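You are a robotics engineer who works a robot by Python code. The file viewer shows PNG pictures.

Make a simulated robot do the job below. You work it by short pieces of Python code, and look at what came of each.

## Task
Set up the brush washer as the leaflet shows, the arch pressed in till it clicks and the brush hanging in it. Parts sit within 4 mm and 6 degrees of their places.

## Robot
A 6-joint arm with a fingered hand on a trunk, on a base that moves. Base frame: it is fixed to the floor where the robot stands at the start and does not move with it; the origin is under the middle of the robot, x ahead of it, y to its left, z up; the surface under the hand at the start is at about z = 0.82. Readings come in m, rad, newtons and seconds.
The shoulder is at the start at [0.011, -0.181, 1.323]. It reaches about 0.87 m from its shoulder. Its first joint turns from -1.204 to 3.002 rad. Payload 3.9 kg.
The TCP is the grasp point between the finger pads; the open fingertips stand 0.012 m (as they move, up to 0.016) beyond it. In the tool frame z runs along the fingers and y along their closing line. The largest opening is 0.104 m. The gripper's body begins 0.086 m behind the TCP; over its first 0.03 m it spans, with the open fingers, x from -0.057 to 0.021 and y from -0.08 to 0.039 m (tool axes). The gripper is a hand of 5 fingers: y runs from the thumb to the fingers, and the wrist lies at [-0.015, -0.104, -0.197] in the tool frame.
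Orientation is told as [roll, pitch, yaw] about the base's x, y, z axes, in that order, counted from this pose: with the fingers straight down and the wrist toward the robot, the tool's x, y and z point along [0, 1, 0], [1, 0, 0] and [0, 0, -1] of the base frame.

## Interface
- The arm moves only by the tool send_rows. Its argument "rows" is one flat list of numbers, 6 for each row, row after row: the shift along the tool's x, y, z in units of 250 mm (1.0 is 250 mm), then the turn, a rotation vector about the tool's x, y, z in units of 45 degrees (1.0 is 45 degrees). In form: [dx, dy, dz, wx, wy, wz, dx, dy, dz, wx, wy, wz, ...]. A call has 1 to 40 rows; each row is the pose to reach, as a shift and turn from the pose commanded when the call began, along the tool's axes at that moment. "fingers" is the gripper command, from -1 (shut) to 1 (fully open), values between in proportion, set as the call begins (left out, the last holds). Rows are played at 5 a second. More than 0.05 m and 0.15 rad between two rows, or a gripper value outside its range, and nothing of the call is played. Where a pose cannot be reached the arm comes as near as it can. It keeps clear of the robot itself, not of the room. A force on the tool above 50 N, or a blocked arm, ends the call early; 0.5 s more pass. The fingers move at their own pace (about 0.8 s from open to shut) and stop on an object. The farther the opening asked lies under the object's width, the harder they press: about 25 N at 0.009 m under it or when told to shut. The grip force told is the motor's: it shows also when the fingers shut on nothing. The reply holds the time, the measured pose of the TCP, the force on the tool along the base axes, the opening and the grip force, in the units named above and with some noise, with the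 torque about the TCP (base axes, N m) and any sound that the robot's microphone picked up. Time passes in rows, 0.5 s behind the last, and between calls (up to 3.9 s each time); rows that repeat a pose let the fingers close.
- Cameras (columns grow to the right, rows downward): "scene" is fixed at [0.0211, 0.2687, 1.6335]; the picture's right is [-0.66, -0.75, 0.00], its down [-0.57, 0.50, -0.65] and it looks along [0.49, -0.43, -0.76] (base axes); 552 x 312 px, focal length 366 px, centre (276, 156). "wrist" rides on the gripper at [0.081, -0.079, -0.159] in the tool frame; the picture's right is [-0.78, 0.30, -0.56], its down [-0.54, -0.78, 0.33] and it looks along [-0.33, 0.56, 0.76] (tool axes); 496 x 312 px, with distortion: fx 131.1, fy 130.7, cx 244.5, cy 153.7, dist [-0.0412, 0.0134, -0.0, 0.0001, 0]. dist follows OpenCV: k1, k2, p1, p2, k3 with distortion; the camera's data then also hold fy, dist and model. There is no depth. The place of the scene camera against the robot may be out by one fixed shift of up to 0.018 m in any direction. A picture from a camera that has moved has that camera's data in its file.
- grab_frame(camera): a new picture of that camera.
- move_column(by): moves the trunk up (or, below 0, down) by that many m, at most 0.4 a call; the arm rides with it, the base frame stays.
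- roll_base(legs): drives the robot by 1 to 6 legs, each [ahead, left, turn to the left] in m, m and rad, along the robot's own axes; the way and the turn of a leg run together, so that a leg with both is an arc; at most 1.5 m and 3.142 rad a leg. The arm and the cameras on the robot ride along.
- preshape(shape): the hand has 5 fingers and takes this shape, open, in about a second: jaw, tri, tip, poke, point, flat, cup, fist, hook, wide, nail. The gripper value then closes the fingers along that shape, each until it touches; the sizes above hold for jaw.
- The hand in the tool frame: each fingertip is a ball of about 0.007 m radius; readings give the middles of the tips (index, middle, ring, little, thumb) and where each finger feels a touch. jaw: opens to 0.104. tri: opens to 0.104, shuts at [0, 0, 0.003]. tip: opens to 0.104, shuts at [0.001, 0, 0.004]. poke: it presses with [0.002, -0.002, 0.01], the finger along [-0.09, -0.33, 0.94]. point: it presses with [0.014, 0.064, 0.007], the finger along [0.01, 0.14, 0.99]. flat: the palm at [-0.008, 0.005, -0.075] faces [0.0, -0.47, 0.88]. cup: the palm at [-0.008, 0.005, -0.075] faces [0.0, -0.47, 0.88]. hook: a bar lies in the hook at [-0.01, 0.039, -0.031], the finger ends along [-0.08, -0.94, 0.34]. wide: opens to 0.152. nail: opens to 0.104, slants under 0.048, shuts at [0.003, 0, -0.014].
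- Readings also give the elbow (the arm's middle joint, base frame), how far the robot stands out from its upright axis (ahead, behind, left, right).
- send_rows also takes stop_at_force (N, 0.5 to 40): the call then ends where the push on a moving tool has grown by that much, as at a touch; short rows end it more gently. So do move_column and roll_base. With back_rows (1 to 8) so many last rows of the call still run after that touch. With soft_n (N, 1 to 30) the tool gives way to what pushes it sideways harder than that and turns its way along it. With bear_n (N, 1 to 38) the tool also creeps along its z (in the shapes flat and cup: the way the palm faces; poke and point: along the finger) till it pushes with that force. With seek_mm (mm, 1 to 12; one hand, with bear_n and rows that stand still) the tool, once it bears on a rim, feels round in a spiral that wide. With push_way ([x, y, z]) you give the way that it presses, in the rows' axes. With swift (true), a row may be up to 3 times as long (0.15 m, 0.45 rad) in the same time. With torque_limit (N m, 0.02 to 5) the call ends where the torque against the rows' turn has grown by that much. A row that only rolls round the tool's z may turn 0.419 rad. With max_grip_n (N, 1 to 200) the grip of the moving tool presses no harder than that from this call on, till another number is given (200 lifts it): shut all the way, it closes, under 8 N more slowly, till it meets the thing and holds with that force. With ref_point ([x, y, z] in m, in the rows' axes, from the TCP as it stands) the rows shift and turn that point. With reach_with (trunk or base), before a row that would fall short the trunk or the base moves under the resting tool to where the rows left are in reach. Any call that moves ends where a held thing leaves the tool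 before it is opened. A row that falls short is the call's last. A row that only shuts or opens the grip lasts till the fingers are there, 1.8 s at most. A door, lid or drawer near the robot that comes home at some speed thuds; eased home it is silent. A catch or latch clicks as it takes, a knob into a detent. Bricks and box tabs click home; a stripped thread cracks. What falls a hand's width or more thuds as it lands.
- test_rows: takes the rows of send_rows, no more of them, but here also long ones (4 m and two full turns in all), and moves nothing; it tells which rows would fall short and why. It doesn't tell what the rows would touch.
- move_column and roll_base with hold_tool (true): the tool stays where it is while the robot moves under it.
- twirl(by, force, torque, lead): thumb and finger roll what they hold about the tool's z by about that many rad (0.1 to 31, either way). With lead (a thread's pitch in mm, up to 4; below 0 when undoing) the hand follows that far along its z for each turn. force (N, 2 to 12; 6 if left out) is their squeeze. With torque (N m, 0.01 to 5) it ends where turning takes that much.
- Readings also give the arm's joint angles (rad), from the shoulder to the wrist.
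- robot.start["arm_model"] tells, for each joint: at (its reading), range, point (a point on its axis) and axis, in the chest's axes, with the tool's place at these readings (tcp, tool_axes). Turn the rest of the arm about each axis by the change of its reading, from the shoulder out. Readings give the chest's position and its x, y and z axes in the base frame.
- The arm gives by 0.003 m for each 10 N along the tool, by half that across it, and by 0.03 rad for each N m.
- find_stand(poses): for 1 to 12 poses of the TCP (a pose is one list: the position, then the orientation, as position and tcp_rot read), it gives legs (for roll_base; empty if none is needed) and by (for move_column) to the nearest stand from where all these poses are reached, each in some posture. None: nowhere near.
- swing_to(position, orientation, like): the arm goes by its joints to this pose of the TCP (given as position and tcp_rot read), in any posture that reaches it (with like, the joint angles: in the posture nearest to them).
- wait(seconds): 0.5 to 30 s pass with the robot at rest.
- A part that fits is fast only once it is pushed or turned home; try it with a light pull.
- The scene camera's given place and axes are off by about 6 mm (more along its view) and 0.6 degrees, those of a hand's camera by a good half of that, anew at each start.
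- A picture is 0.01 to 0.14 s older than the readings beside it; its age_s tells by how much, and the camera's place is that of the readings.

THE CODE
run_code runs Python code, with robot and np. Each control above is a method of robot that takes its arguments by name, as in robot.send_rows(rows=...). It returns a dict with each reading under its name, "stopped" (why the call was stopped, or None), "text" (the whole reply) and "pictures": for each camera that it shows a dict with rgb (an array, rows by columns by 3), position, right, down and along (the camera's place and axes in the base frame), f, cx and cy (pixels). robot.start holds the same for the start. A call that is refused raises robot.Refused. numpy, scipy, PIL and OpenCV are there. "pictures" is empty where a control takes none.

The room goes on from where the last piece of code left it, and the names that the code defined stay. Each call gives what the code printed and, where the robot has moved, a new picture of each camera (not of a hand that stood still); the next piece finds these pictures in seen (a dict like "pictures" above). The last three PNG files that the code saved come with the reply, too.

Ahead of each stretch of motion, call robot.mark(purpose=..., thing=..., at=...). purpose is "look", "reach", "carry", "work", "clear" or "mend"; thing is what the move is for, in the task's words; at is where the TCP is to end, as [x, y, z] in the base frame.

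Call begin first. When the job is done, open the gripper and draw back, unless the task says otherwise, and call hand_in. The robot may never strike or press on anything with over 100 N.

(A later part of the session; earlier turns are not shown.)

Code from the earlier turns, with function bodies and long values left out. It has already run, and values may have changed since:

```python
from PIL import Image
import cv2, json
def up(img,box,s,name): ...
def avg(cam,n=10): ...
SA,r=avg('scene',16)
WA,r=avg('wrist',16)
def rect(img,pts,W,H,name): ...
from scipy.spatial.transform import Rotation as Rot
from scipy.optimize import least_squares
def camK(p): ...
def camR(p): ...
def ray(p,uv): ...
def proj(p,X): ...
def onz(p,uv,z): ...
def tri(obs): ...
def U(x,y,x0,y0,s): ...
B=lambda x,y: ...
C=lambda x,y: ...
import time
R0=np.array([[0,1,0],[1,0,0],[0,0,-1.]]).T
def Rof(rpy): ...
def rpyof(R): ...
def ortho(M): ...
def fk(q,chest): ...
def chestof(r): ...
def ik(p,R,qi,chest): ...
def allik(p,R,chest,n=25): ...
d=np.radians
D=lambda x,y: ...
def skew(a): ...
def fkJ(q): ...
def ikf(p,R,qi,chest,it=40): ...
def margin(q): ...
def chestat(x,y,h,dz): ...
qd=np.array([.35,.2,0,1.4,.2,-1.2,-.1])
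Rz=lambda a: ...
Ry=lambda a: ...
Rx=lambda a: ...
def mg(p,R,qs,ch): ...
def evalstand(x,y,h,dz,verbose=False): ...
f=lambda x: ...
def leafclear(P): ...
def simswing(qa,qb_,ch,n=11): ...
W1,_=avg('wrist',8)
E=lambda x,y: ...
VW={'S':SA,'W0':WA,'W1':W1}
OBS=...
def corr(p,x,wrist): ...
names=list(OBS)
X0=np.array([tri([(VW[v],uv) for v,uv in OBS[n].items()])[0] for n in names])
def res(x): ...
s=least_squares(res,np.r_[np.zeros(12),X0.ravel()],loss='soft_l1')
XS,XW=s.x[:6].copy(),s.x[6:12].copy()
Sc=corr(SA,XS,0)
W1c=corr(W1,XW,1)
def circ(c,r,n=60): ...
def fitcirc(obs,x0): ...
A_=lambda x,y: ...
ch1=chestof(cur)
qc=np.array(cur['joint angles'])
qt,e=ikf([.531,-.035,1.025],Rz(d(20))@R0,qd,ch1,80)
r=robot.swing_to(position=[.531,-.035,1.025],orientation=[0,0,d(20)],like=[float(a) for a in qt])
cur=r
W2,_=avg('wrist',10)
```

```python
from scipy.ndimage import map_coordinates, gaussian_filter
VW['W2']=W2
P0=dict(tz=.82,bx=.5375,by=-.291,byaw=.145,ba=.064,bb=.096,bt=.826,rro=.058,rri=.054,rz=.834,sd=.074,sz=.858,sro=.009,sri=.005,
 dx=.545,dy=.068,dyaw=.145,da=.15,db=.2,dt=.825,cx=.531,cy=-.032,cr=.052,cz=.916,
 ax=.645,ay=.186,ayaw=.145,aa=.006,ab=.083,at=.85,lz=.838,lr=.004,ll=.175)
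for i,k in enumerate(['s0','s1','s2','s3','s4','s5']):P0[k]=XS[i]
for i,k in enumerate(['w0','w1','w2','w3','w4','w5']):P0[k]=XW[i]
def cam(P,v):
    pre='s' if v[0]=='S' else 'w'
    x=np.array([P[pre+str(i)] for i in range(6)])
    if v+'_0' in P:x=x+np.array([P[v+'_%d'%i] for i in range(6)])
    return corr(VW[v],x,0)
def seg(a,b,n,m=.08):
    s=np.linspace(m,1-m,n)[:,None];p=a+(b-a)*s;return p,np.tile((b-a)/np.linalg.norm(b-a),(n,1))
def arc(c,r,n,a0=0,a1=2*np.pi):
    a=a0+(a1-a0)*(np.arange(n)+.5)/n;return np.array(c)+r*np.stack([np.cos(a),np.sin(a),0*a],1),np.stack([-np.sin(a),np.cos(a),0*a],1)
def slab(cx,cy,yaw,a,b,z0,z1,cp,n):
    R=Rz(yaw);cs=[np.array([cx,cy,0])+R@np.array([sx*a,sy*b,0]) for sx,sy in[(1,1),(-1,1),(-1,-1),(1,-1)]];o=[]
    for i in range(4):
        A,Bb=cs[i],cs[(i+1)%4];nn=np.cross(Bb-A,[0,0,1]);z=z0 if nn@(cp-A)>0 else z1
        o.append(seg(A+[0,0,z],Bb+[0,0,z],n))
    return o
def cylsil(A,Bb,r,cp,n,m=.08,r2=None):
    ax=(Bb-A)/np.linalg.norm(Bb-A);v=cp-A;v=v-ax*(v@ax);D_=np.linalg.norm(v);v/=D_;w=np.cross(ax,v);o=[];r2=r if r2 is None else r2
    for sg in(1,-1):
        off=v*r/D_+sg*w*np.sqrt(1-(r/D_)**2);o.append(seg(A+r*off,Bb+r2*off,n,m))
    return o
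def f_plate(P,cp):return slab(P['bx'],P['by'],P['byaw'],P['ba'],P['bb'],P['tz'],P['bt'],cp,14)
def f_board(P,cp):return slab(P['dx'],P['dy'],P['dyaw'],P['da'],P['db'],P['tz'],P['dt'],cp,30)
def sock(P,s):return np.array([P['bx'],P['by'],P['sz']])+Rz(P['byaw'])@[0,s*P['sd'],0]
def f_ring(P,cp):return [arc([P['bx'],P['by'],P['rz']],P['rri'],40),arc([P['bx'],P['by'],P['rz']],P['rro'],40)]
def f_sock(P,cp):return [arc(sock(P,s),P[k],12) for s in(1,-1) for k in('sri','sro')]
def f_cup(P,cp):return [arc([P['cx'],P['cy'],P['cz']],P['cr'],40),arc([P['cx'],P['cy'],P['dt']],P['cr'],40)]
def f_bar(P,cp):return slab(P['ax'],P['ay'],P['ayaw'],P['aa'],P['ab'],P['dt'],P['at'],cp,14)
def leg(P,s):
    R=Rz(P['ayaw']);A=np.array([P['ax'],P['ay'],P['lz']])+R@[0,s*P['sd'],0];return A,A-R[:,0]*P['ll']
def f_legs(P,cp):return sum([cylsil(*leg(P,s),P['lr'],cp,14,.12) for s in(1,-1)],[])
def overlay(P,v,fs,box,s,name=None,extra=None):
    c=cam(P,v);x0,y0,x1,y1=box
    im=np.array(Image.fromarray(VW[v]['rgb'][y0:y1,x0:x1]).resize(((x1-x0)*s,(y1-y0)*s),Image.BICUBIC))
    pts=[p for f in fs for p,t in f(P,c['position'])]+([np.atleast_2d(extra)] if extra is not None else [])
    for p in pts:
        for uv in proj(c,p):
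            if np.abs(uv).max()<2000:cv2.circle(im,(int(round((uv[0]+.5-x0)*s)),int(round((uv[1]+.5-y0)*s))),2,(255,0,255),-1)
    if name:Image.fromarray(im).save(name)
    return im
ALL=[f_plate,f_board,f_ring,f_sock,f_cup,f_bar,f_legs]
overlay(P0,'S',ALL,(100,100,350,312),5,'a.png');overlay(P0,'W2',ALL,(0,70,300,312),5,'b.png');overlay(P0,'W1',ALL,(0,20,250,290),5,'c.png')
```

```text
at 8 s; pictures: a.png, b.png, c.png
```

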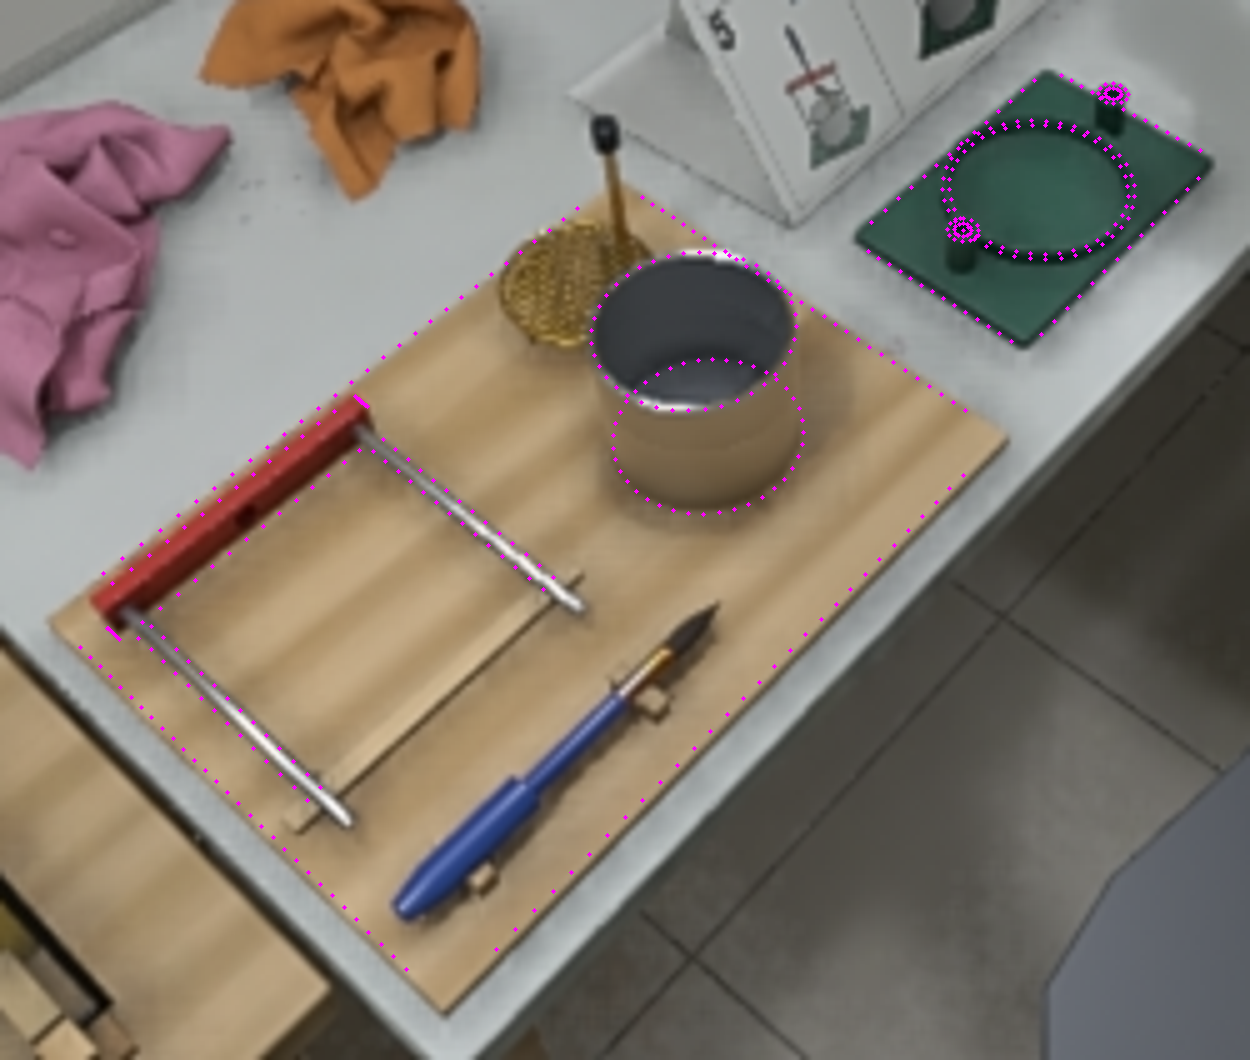

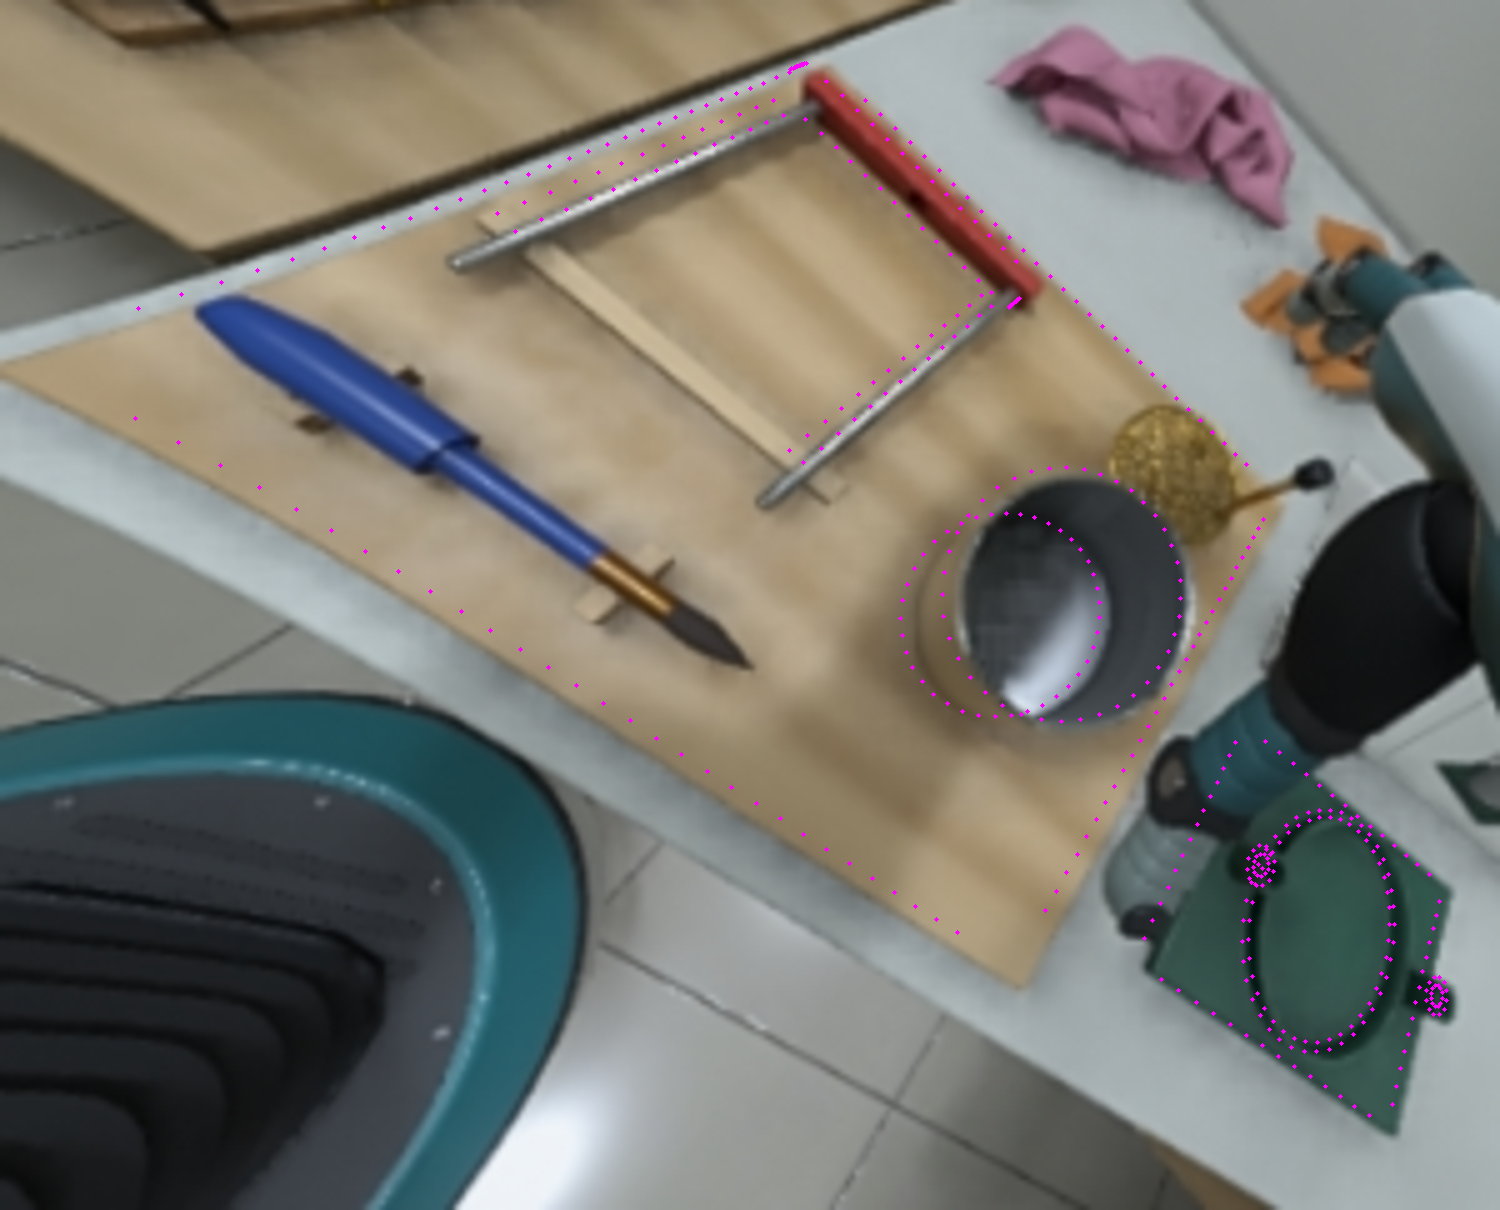

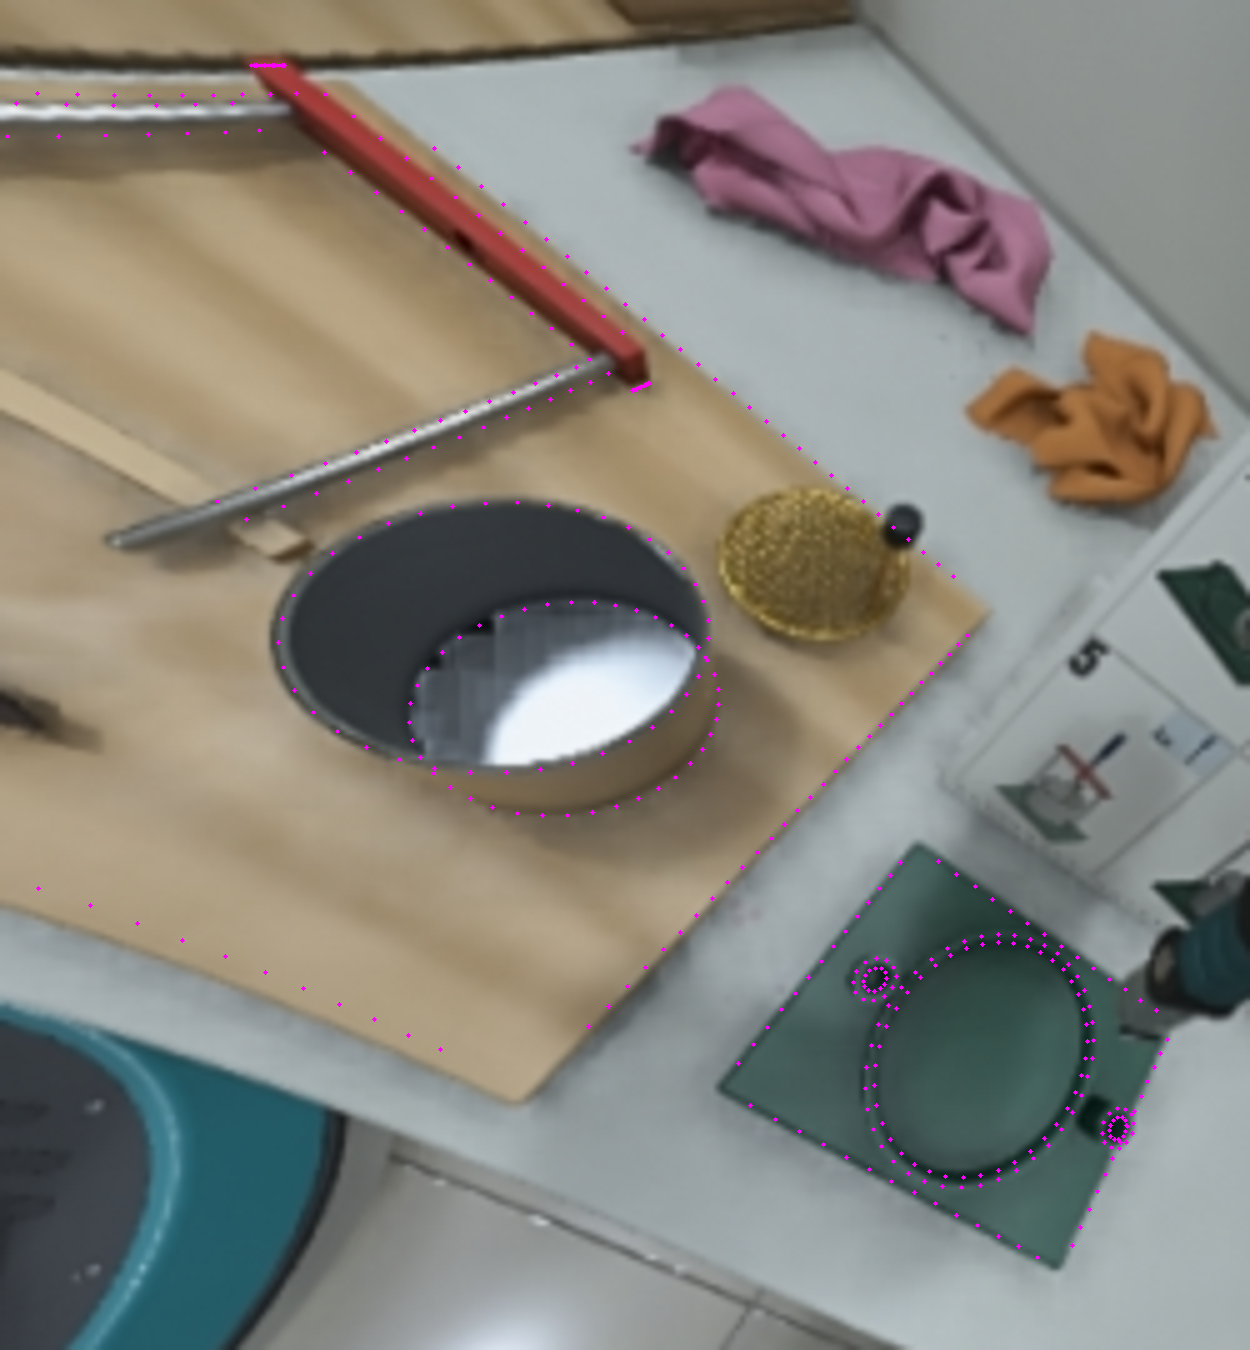

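```python
F=lambda x,y:U(x,y,0,70,5);G=lambda x,y:U(x,y,0,20,5);H_=lambda x,y:U(x,y,100,100,5)
OBS['c_nl']['W2']=F(1147,969);OBS['c_nr']['W2']=F(1396,1136);OBS['c_fr']['W2']=F(1452,892)
OBS['sockL']['W2']=F(1270,872);OBS['sockR']['W2']=F(1441,1003);OBS['bd_nr']['W2']=F(1022,990);OBS['knob']['W2']=F(1313,474);OBS['legR']['W2']=F(763,503);OBS['hole']['W2']=F(915,200)
OBS['legL']={'S':U(517,757,105,170,8),'W2':F(455,265)};OBS['btip']={'S':U(1113,402,105,170,8),'W2':F(753,668)};OBS['leafTL']['W2']=E(1028,427)
OBS['bd_fr']['W2']=F(1285,505)
names=list(OBS)
X0=np.array([tri([(VW[v],uv) for v,uv in OBS[n].items()])[0] for n in names])
def odo(p,o):
    q=dict(p);R=Rz(o[2]);q['position']=R@p['position']+[o[0],o[1],0]
    for k in('right','down','along'):q[k]=R@p[k]
    return q
for so in(1e-5,.01):
  def cams_(x):return {v:corr(p if v in('S','W0') else odo(p,x[12:15]),x[:6] if v=='S' else x[6:12],0) for v,p in VW.items()}
  def res(x):
    cams=cams_(x);P=x[15:].reshape(-1,3);o=[]
    for n,X in zip(names,P):
        for v,uv in OBS[n].items():o+=list((proj(cams[v],X)[0]-uv)/.4)
    return np.r_[o,x[:3]/.01,x[3:6]/.01,x[6:9]/.003,x[9:12]/.005,x[12:15]/so]
  s=least_squares(res,np.r_[np.zeros(15),X0.ravel()],loss='soft_l1',x_scale=.001);print(s.x[:15],s.cost)
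  cams=cams_(s.x)
  for n,X in zip(names,s.x[15:].reshape(-1,3)):print(n,X,{v:np.round(proj(cams[v],X)[0]-uv,1).tolist() for v,uv in OBS[n].items()})
for i in range(4):
    p=robot.grab_frame(camera='wrist')['pictures']['wrist'];print(p['position'],p['along'],p['right'])
```

```text
[-0.0083  0.0105  0.0038 -0.0041 -0.0063 -0.0054 -0.0157 -0.0001 -0.01    0.0023 -0.0103 -0.0034 -0.     -0.     -0.    ] 30.52232053556565
c_fl [ 0.5697 -0.1741  0.8355] {'S': [-0.9, -0.2], 'W0': [-0.0, 0.1], 'W1': [-0.1, 0.4]}
c_nl [ 0.4457 -0.1924  0.8355] {'S': [0.2, 1.0], 'W0': [0.1, -0.9], 'W1': [0.0, -0.0], 'W2': [0.0, 0.3]}
c_nr [ 0.4738 -0.3779  0.8337] {'S': [0.2, -0.2], 'W0': [0.0, -0.3], 'W1': [0.1, 0.5], 'W2': [-0.6, -0.2]}
c_fr [ 0.5973 -0.36    0.8337] {'S': [0.1, -0.1], 'W0': [0.1, -0.2], 'W2': [-0.3, 0.1]}
sockL [ 0.5108 -0.2042  0.8666] {'S': [0.1, 0.3], 'W0': [-0.1, -0.1], 'W1': [1.3, 0.2], 'W2': [-0.0, -0.2]}
sockR [ 0.5331 -0.3467  0.8648] {'S': [0.1, 0.7], 'W0': [-0.1, -0.0], 'W1': [0.1, 0.2], 'W2': [0.4, -0.4]}
leafTL [ 0.7462 -0.1295  1.0874] {'S': [-0.2, 0.2], 'W1': [-0.1, 0.4], 'W2': [0.5, -0.2]}
bd_nr [ 0.4077 -0.1435  0.8348] {'S': [-0.1, -0.2], 'W1': [0.0, 0.6], 'W2': [-0.2, -0.4]}
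bd_fr [ 0.6933 -0.0975  0.8384] {'S': [-0.2, -0.1], 'W1': [-0.1, 0.4], 'W2': [0.0, -0.1]}
knob [ 0.6357 -0.0612  0.943 ] {'S': [-0.1, -0.1], 'W1': [-0.1, 0.3], 'W2': [0.1, -0.1]}
legR [0.4594 0.09   0.8549] {'S': [-0.1, -0.3], 'W1': [0.1, -0.0], 'W2': [-0.8, 0.1]}
hole [0.6136 0.1867 0.8547] {'S': [-0.0, -0.2], 'W1': [-0.1, 0.5], 'W2': [-0.1, -0.5]}
legL [0.4394 0.2302 0.8501] {'S': [0.4, 0.1], 'W2': [0.1, -0.3]}
btip [0.4195 0.0375 0.8525] {'S': [0.0, -0.0], 'W2': [-0.0, -0.0]}
[-0.0015  0.0005  0.0172  0.0051 -0.0033 -0.0038  0.0003  0.0001 -0.0007  0.0008 -0.0021 -0.005  -0.0052 -0.0071 -0.0029] 15.459621367804615
c_fl [ 0.5788 -0.1967  0.8414] {'S': [-0.6, -0.4], 'W0': [0.1, 0.1], 'W1': [-0.3, 0.2]}
c_nl [ 0.4559 -0.2144  0.84  ] {'S': [0.3, 0.8], 'W0': [0.1, -0.4], 'W1': [-0.2, -0.2], 'W2': [0.3, 0.3]}
c_nr [ 0.483  -0.3978  0.8414] {'S': [-0.0, -0.5], 'W0': [0.0, 0.0], 'W1': [-0.1, 0.3], 'W2': [-0.2, -0.3]}
c_fr [ 0.6052 -0.3801  0.8417] {'S': [0.0, -0.1], 'W0': [0.0, -0.1], 'W2': [-0.2, 0.1]}
sockL [ 0.5203 -0.2258  0.8716] {'S': [0.1, 0.2], 'W0': [-0.3, 0.1], 'W1': [1.0, -0.1], 'W2': [0.1, -0.1]}
sockR [ 0.5415 -0.3668  0.8729] {'S': [0.1, 0.4], 'W0': [-0.1, 0.1], 'W1': [0.0, 0.1], 'W2': [0.9, -0.3]}
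leafTL [ 0.7559 -0.152   1.0907] {'S': [-0.0, 0.2], 'W1': [0.1, -0.0], 'W2': [0.0, -0.0]}
bd_nr [ 0.4182 -0.1659  0.8368] {'S': [0.0, -0.1], 'W1': [-0.0, 0.4], 'W2': [-0.1, -0.5]}
bd_fr [ 0.7043 -0.1212  0.8413] {'S': [-0.1, -0.1], 'W1': [-0.0, 0.1], 'W2': [0.0, -0.0]}
knob [ 0.6463 -0.0841  0.9452] {'S': [-0.0, -0.0], 'W1': [0.0, -0.0], 'W2': [-0.1, 0.1]}
legR [0.471  0.0674 0.855 ] {'S': [-0.0, -0.1], 'W1': [0.1, -0.3], 'W2': [-0.5, 0.4]}
hole [0.6258 0.1636 0.8549] {'S': [-0.1, -0.1], 'W1': [-0.1, 0.2], 'W2': [-0.0, -0.2]}
legL [0.4512 0.2079 0.8508] {'S': [0.2, 0.1], 'W2': [0.0, -0.1]}
btip [0.4305 0.0155 0.8544] {'S': [-0.1, 0.0], 'W2': [0.0, 0.1]}
[0.4309 0.015  1.1827] [ 0.6355 -0.1254 -0.7618] [ 0.545  -0.626   0.5577]
[0.4309 0.015  1.1827] [ 0.6355 -0.1254 -0.7618] [ 0.545  -0.626   0.5577]
[0.4309 0.015  1.1827] [ 0.6355 -0.1254 -0.7618] [ 0.545  -0.626   0.5577]
[0.4309 0.015  1.1827] [ 0.6355 -0.1254 -0.7618] [ 0.545  -0.626   0.5577]
at 8 s; pictures: none, as the robot has not moved
```

```python
STAND={'S':None,'W0':'o0','W1':None,'W2':None}   # frame = present stand
def cam(P,v):
    pre='s' if v[0]=='S' else 'w'
    x=np.array([P[pre+str(i)] for i in range(6)])
    if v+'_0' in P:x=x+np.array([P[v+'_%d'%i] for i in range(6)])
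    p=VW[v];o=STAND.get(v)
    if o:p=odo(p,[P[o+'x'],P[o+'y'],P[o+'h']])
    return corr(p,x,0)
PRI={}
for i in range(6):
    PRI['s%d'%i]=(0,.012 if i<3 else .01);PRI['w%d'%i]=(0,.003 if i<3 else .005)
for k in('o0x','o0y','o0h'):PRI[k]=(0,.005);P0[k]=0.
def addview(P,v,p,stand=None):
    VW[v]=p;STAND[v]=stand
    for i in range(6):P[v+'_%d'%i]=0.;PRI[v+'_%d'%i]=(0,.0004 if i<3 else .002)
P=dict(P0)
for v in('W0','W1','W2'):addview(P,v,VW[v],STAND[v])
for k in PRI:P[k]=0.
X0=s.x[15:].reshape(-1,3)
for n,X in zip(names,X0):
    for j in range(3):P[n+'xyz'[j].upper()]=X[j]
def pt(P,n):return np.array([P[n+'X'],P[n+'Y'],P[n+'Z']])
def ptres(P,cams,sig=.5):
    o=[]
    for n in OBS:
        for v,uv in OBS[n].items():o+=list((proj(cams[v],pt(P,n))[0]-uv)/sig)
    return np.array(o)
def solve(P,keys,fun,loss='soft_l1',nfev=25):
    def f(x):
        Q=dict(P);Q.update(zip(keys,x))
        return np.r_[fun(Q),[(Q[k]-PRI[k][0])/PRI[k][1] for k in keys if k in PRI]]
    s=least_squares(f,[P[k] for k in keys],loss=loss,x_scale=.001,max_nfev=nfev,diff_step=None)
    Q=dict(P);Q.update(zip(keys,s.x))
    try:sd=dict(zip(keys,np.sqrt(np.diag(np.linalg.pinv(s.jac.T@s.jac)))))
    except Exception:sd={}
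    return Q,s.cost,sd
ptkeys=lambda:[n+c for n in OBS for c in'XYZ']
P,c,sd=solve(P,list(PRI)+ptkeys(),lambda Q:ptres(Q,{v:cam(Q,v) for v in VW}));print(c)
print({k:round(P[k],4) for k in PRI})
for n in OBS:print(n,pt(P,n),round(sd[n+'Z'],4))
```

```text
11.059745299152224
{'s0': np.float64(-0.0097), 'w0': np.float64(-0.0001), 's1': np.float64(0.0012), 'w1': np.float64(0.0003), 's2': np.float64(0.0121), 'w2': np.float64(-0.0008), 's3': np.float64(0.0032), 'w3': np.float64(-0.0003), 's4': np.float64(-0.005), 'w4': np.float64(-0.0009), 's5': np.float64(-0.0016), 'w5': np.float64(-0.0006), 'o0x': np.float64(0.003), 'o0y': np.float64(0.0054), 'o0h': np.float64(0.0022), 'W0_0': np.float64(-0.0), 'W0_1': np.float64(-0.0), 'W0_2': np.float64(0.0), 'W0_3': np.float64(0.0001), 'W0_4': np.float64(0.0001), 'W0_5': np.float64(0.0002), 'W1_0': np.float64(0.0001), 'W1_1': np.float64(0.0001), 'W1_2': np.float64(-0.0), 'W1_3': np.float64(-0.0017), 'W1_4': np.float64(0.0004), 'W1_5': np.float64(-0.0003), 'W2_0': np.float64(-0.0), 'W2_1': np.float64(-0.0001), 'W2_2': np.float64(-0.0), 'W2_3': np.float64(0.0013), 'W2_4': np.float64(-0.0007), 'W2_5': np.float64(-0.0)}
c_fl [ 0.5845 -0.1883  0.8391] 0.0048
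c_nl [ 0.4609 -0.2058  0.8378] 0.0044
c_nr [ 0.4879 -0.3904  0.8383] 0.0049
c_fr [ 0.6111 -0.3728  0.8386] 0.0049
sockL [ 0.5256 -0.2174  0.8694] 0.0042
sockR [ 0.5468 -0.3594  0.8701] 0.0047
leafTL [ 0.762  -0.1439  1.0902] 0.0036
bd_nr [ 0.4231 -0.157   0.8348] 0.0043
bd_fr [ 0.711  -0.1126  0.839 ] 0.0053
knob [ 0.6524 -0.0754  0.9439] 0.004
legR [0.4766 0.0772 0.8531] 0.0043
hole [0.6327 0.174  0.8528] 0.0046
legL [0.4567 0.2187 0.8492] 0.0047
btip [0.4357 0.0251 0.8523] 0.0051
at 8 s; pictures: none, as the robot has not moved
```

```python
P.update(tz=.833,bt=.838,bx=.5362,by=-.2892,byaw=.146,ba=.0625,bb=.0935,rro=.057,rri=.0535,rz=.846,sd=.072,sz=.87,sro=.0085,sri=.0045,dt=.837,da=.146,db=.197,dx=.538,dy=.060,dyaw=.152,
 cx=.529,cy=-.038,cr=.051,cz=.925,ax=.638,ay=.174,ayaw=.15,aa=.006,ab=.08,at=.862,lz=.851,lr=.0035,ll=.17)
def handmask(extra=()):
    m=np.ones((312,496),np.uint8)
    cv2.fillPoly(m,[np.int32([[245,118],[290,115],[385,175],[496,185],[496,312],[335,312],[322,255],[292,212],[262,228],[236,266],[215,255],[225,212],[250,185],[268,160],[250,150]])],0)
    return m
MASK={'S':np.ones((312,552),np.uint8),'W0':handmask(),'W1':handmask(),'W2':handmask()}
def findedges(P,v,fs,rng=2.,thr=8,sig=.3):
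    c=cam(P,v);img=VW[v]['rgb'].astype(float);Hh,Ww=img.shape[:2];out=[]
    ts=np.arange(-rng-.5,rng+.501,.125)
    for f in fs:
        for j,(p,t) in enumerate(f(P,c['position'])):
            cc=(p-c['position'])@camR(c);ok=(cc[:,2]>.02)&(np.hypot(cc[:,0],cc[:,1])<2.6*cc[:,2])
            uv=proj(c,p);tt=proj(c,p+t*1e-4)-uv;tt/=np.linalg.norm(tt,axis=1)[:,None];nn=np.stack([-tt[:,1],tt[:,0]],1)
            ii=[];ee=[];N=[]
            for i in range(len(p)):
                x,y=uv[i]
                if not ok[i] or not(3<x<Ww-4 and 3<y<Hh-4) or not MASK[v][int(y+.5),int(x+.5)]:continue
                xy=uv[i][None,None]+ts[None,:,None]*nn[i]+np.array([-.7,0,.7])[:,None,None]*tt[i]
                pr=np.stack([map_coordinates(SPL[v][k],[xy[...,1],xy[...,0]],order=3,prefilter=False).mean(0) for k in range(3)],1)
                g=np.linalg.norm(pr[8:]-pr[:-8],axis=1);tg=ts[4:-4]
                pk=[k for k in range(1,len(g)-1) if g[k]>=g[k-1] and g[k]>g[k+1] and g[k]>thr]
                if not pk:continue
                k=max(pk,key=lambda k:g[k]*np.exp(-.5*(tg[k]/rng)**2))
                dl=.5*(g[k-1]-g[k+1])/(g[k-1]-2*g[k]+g[k+1])
                ii.append(i);ee.append(uv[i]+(tg[k]+dl*.125)*nn[i]);N.append(nn[i])
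            if ii:out.append((v,f,j,np.array(ii),np.array(ee),np.array(N),sig))
    return out
from scipy.ndimage import spline_filter
class Spl(dict):
    def __missing__(s,v):
        s[v]=[spline_filter(VW[v]['rgb'][...,k].astype(float),3) for k in range(3)];return s[v]
SPL=Spl()
def edgeres(Q,cams,ED,split=False):
    o=[];cache={}
    for v,f,j,ii,ee,N,sig in ED:
        if (v,f) not in cache:cache[v,f]=f(Q,cams[v]['position'])
        o.append(((proj(cams[v],cache[v,f][j][0][ii])-ee)*N).sum(1)/sig)
    return o if split else np.concatenate(o)
def f_cuptop(P,cp):return [arc([P['cx'],P['cy'],P['cz']],P['cr']-.002,40)]
def f_cupbot(P,cp):
    a=np.arctan2(cp[1]-P['cy'],cp[0]-P['cx']);return [arc([P['cx'],P['cy'],P['dt']],P['cr'],14,a-.9,a+.9)]
USE={'S':[f_plate,f_board,f_cuptop,f_cupbot,f_bar,f_legs],'W0':[f_plate,f_board],'W1':[f_plate,f_board,f_cuptop,f_cupbot,f_bar,f_legs],'W2':[f_plate,f_board,f_cuptop,f_cupbot,f_bar,f_legs]}
PRI.update(lr=(.0035,.001),aa=(.006,.001))
gk='tz bt bx by byaw ba bb dt da db dx dy dyaw cx cy cr cz ax ay ayaw aa ab at lz lr sd'.split()
def runfit(P,keys,rngs=(3,2,1.3),pts=True):
    for rng in rngs:
        ED=sum([findedges(P,v,USE[v],rng) for v in USE],[])
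        def fun(Q):
            cams={v:cam(Q,v) for v in VW};return np.r_[edgeres(Q,cams,ED),ptres(Q,cams) if pts else []]
        P,c,sd=solve(P,keys,fun,loss='cauchy',nfev=8);print(rng,c,sum(len(e[3]) for e in ED))
    return P,sd,ED
t0=time.time()
P,sd,ED=runfit(P,list(dict.fromkeys(list(PRI)+gk+ptkeys())));print(time.time()-t0)
show=lambda ks:print(', '.join('%s %.4f(%.1f)'%(k,P[k],sd.get(k,0)*1000) for k in ks))
show(gk);show(list(PRI))
for n in OBS:print(n,pt(P,n))
overlay(P,'S',ALL,(100,100,350,312),5,'a.png');overlay(P,'W2',ALL,(0,70,300,312),5,'b.png');overlay(P,'W1',ALL,(0,20,250,290),5,'c.png')
```

```text
3 605.5851169785899 1004
2 422.8950383433401 1004
1.3 201.74596921157234 976
26.87148118019104
tz 0.8340(3.6), bt 0.8380(3.6), bx 0.5362(3.4), by -0.2894(3.2), byaw 0.1443(4.0), ba 0.0642(0.3), bb 0.0942(0.5), dt 0.8383(3.6), da 0.1464(0.7), db 0.1969(0.9), dx 0.5382(3.3), dy 0.0605(3.2), dyaw 0.1512(3.9), cx 0.5291(3.2), cy -0.0371(3.1), cr 0.0504(0.2), cz 0.9254(3.3), ax 0.6388(3.5), ay 0.1743(3.5), ayaw 0.1507(4.0), aa 0.0049(0.2), ab 0.0798(0.4), at 0.8635(3.5), lz 0.8508(3.5), lr 0.0015(0.1), sd 0.0710(0.3)
s0 -0.0085(4.0), w0 -0.0005(3.0), s1 0.0015(3.7), w1 0.0003(3.0), s2 0.0118(4.3), w2 -0.0006(3.2), s3 0.0033(2.3), w3 -0.0014(4.0), s4 -0.0061(3.3), w4 -0.0010(2.8), s5 -0.0014(3.0), w5 -0.0011(3.0), o0x 0.0042(2.1), o0y 0.0064(2.8), o0h 0.0017(3.2), W0_0 -0.0002(0.6), W0_1 -0.0000(0.4), W0_2 0.0003(0.8), W0_3 -0.0016(3.9), W0_4 0.0005(2.2), W0_5 0.0001(1.8), W1_0 0.0001(0.4), W1_1 -0.0001(0.4), W1_2 -0.0001(0.4), W1_3 -0.0019(4.2), W1_4 0.0010(2.4), W1_5 0.0001(1.5), W2_0 0.0001(0.4), W2_1 0.0001(0.4), W2_2 -0.0001(0.4), W2_3 0.0026(4.0), W2_4 -0.0019(3.0), W2_5 -0.0006(1.5), lr 0.0015(0.1), aa 0.0049(0.2)
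c_fl [ 0.5847 -0.1887  0.8388]
c_nl [ 0.461  -0.206   0.8372]
c_nr [ 0.4879 -0.3903  0.8384]
c_fr [ 0.6111 -0.3727  0.8384]
sockL [ 0.5259 -0.2179  0.8691]
sockR [ 0.5468 -0.3594  0.8703]
leafTL [ 0.7621 -0.1438  1.0896]
bd_nr [ 0.423  -0.157   0.8346]
bd_fr [ 0.7109 -0.1126  0.8387]
knob [ 0.6523 -0.0754  0.9436]
legR [0.4766 0.0772 0.8526]
hole [0.6328 0.174  0.8523]
legL [0.4562 0.2187 0.8493]
btip [0.4353 0.0251 0.8524]
at 8 s; pictures: a.png, b.png, c.png
```

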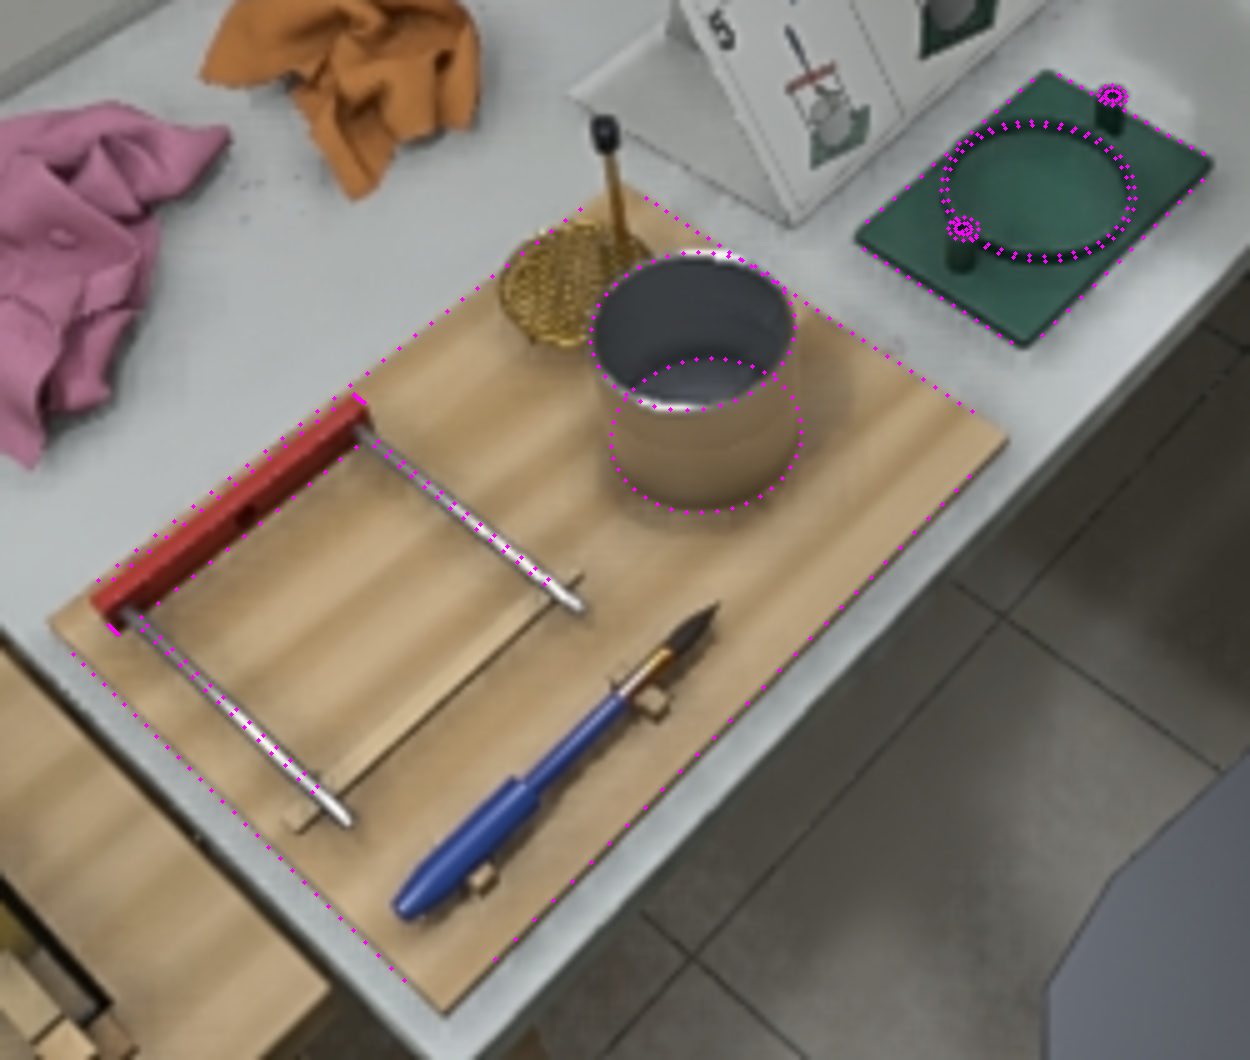

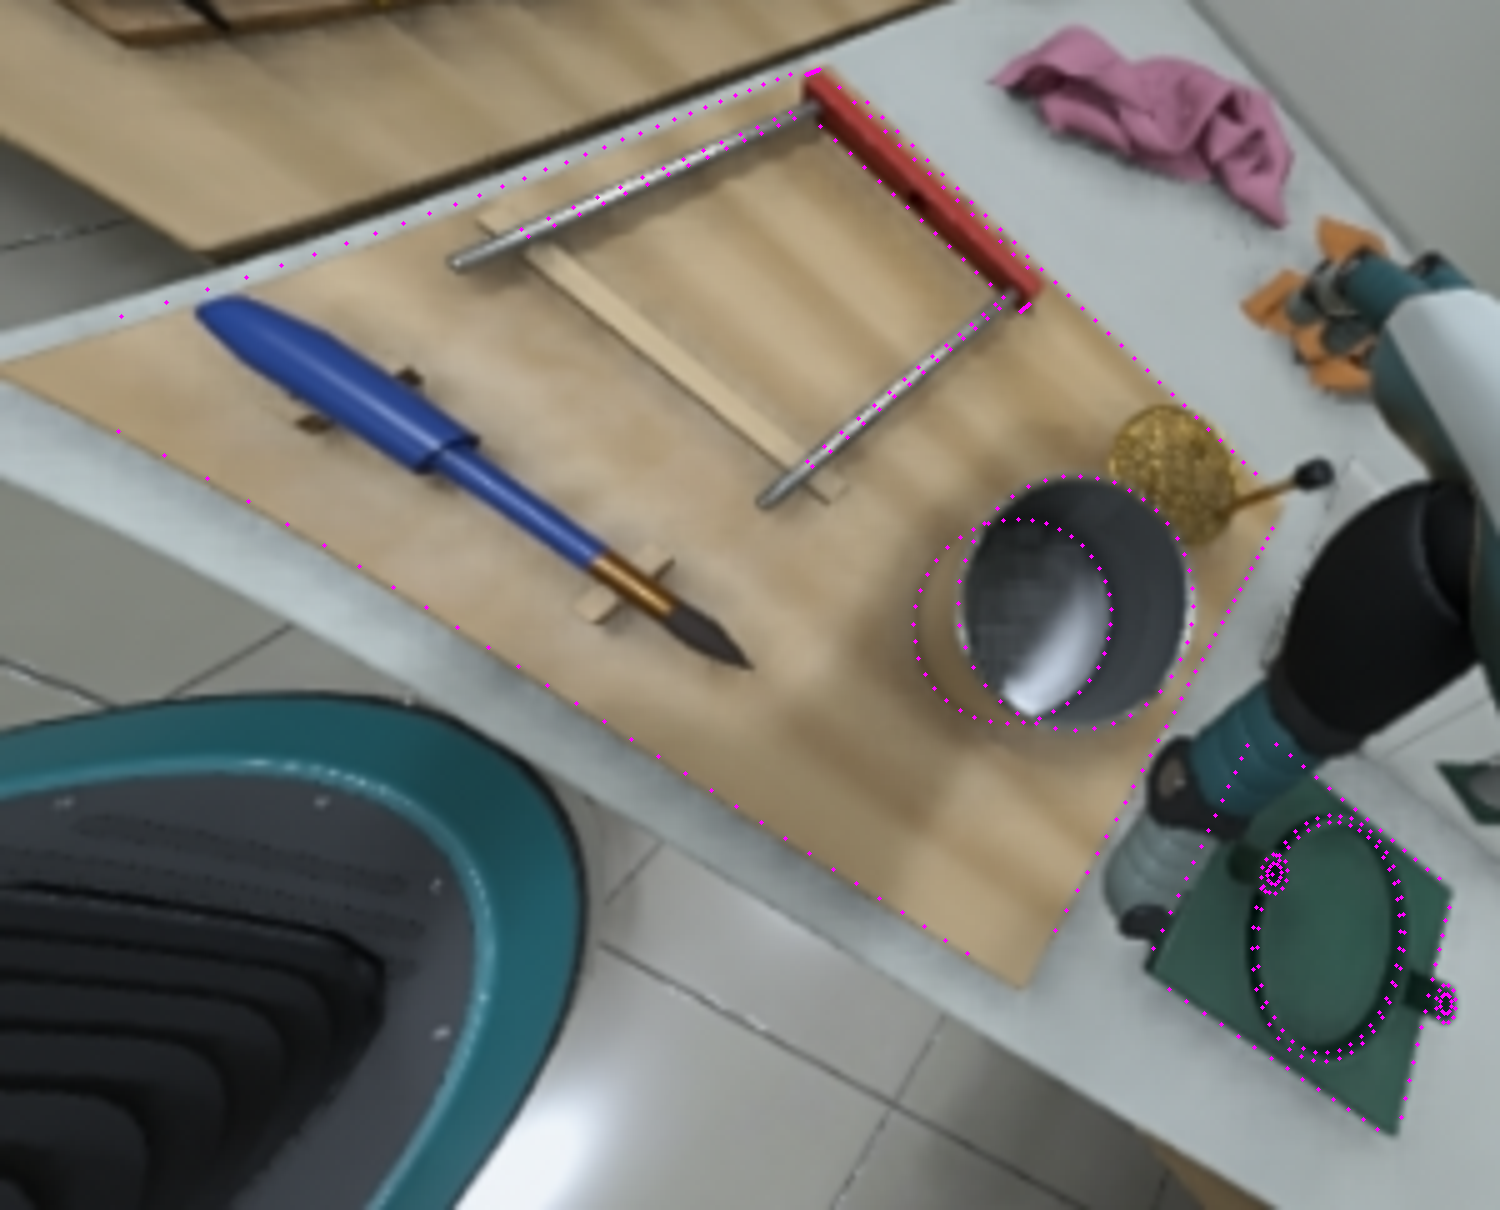

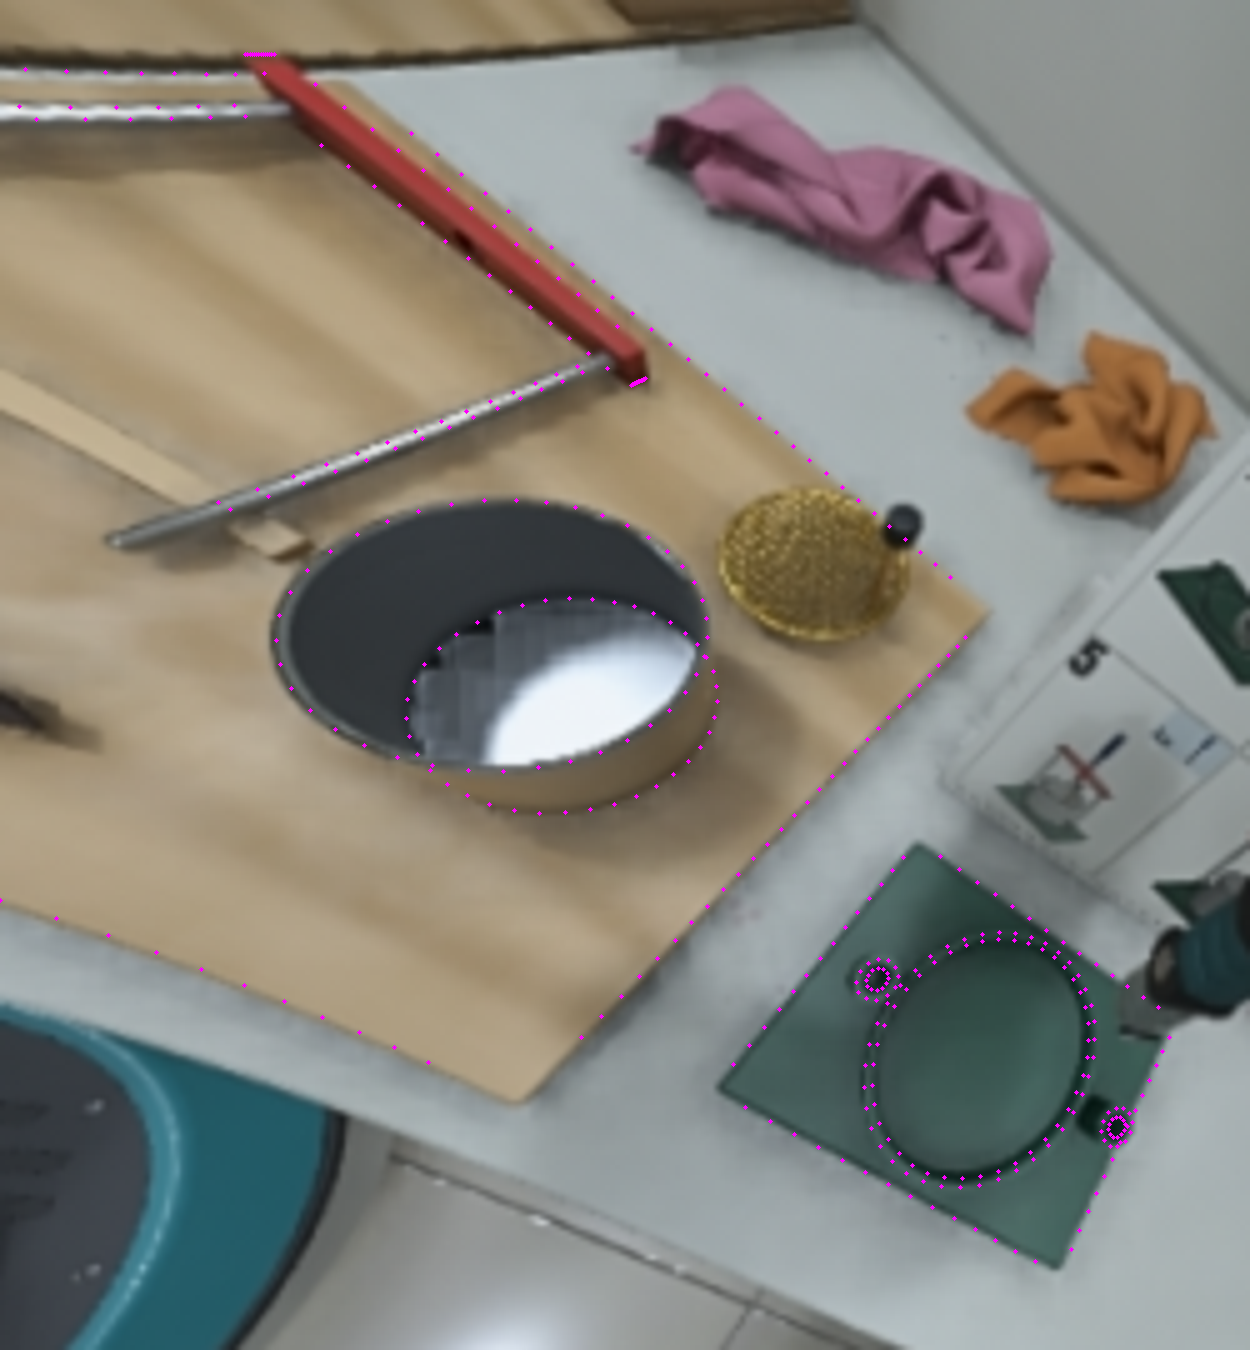

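```python
from scipy.interpolate import PchipInterpolator
from scipy.spatial.transform import Slerp
CMD=[np.array([.531,-.035,1.025]),Rz(d(20))@R0]
def meas(r):return np.array(r['position']),Rof(r['tcp_rot'])
def path(wps,v=.035,w=.11,start=None,nmin=2):
    wps=[tuple(start or CMD)]+[(np.array(p,float),R) for p,R in wps]
    L=[max(np.linalg.norm(b[0]-a[0])/v,Rot.from_matrix(a[1].T@b[1]).magnitude()/w,1e-3) for a,b in zip(wps,wps[1:])]
    T=np.r_[0,np.cumsum(L)];Ps=PchipInterpolator(T,[a[0] for a in wps]);Rs=Slerp(T,Rot.from_matrix([a[1] for a in wps]))
    n=max(nmin,int(np.ceil(T[-1]+(1.5 if T[-1]>2 else 0))))
    while True:
        sp=np.minimum(np.minimum((np.arange(n)+1)/2.5,(n-np.arange(n))/2.5),1);ts=np.cumsum(sp)/sp.sum()*T[-1];ts[-1]=T[-1]
        o=[(Ps(t),Rs(t).as_matrix()) for t in ts];a=[wps[0]]+o
        if all(np.linalg.norm(y[0]-x[0])<.048 and Rot.from_matrix(x[1].T@y[1]).magnitude()<.145 for x,y in zip(a,a[1:])):return o
        n+=1
def torows(ps):
    p0,Rc=CMD;return [float(x) for p,R in ps for x in np.r_[Rc.T@(p-p0)/.25,Rot.from_matrix(Rc.T@R).as_rotvec()/(np.pi/4)]]
def brief(r):
    print({k:r[k] for k in r if k in('stopped','t','position','tcp_rot','wrist_force','ft_torque','grip_width','grasp_force','joint angles')})
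    ex=[l for l in r['text'].split('\n') if l.split(':')[0] not in('t','position','tcp_rot','wrist_force','ft_torque','grip_width','grasp_force','shape','joint angles','elbow','trunk travel left (down, up)','robot x, y, heading','stands out','chest position','chest axes')]
    print('\n'.join(ex))
def play(ps,**kw):
    global cur
    r=robot.send_rows(rows=torows(ps),**kw);cur=r
    if r['stopped'] or 'bear_n' in kw or 'soft_n' in kw:CMD[:]=meas(r)
    else:CMD[:]=ps[-1]
    brief(r);return r
def go(wps,v=.035,w=.11,**kw):return play(path(wps,v,w),**kw)
def hold(n=1,**kw):return play([tuple(CMD)]*n,**kw)
def check(ps):print(robot.test_rows(rows=torows(ps))['text'])
Rc=Rz(d(20))@R0
pg=np.array([.529,-.037,.895])+.005*Rc[:,0]
ps=path([(np.r_[pg[:2],.96],Rc),(pg,Rc)],v=.03);check(ps)
robot.mark(purpose='reach',thing='cup',at=pg.tolist())
r=play(ps)
W3,_=avg('wrist',10);S3,_=avg('scene',6)
addview(P,'W3',W3);MASK['W3']=handmask()
overlay(P,'W3',ALL,(0,0,372,312),4,'a.png');up(S3['rgb'],(170,90,320,220),7,'b.png')
```

```text
every row is in reach
fingertips at the last pose, as now bent (base frame): [[0.602, 0.001, 0.91], [0.609, -0.014, 0.908], [0.615, -0.03, 0.912], [0.616, -0.049, 0.933], [0.448, -0.061, 0.91]]
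{'stopped': None, 't': 9.3, 'position': [0.5255, -0.0315, 0.8962], 'tcp_rot': [-0.001, 0.002, 0.351], 'wrist_force': [0.1, 0.8, 0.2], 'ft_torque': [0.0, 0.01, 0.01], 'grip_width': 0.1518, 'grasp_force': 0.1, 'joint angles': [0.147, 0.255, 0.0, 1.81, 0.262, -1.3, 0.01]}
fingertips: [[0.0066, 0.0819, -0.0151], [-0.0107, 0.0828, -0.013], [-0.0279, 0.0831, -0.0161], [-0.0461, 0.0785, -0.0384], [0.0003, -0.0836, -0.0151]]
joints allow a turn about the tool's z of: [2.269, -1.745]
at 9 s; pictures: scene, wrist, a.png, b.png
```

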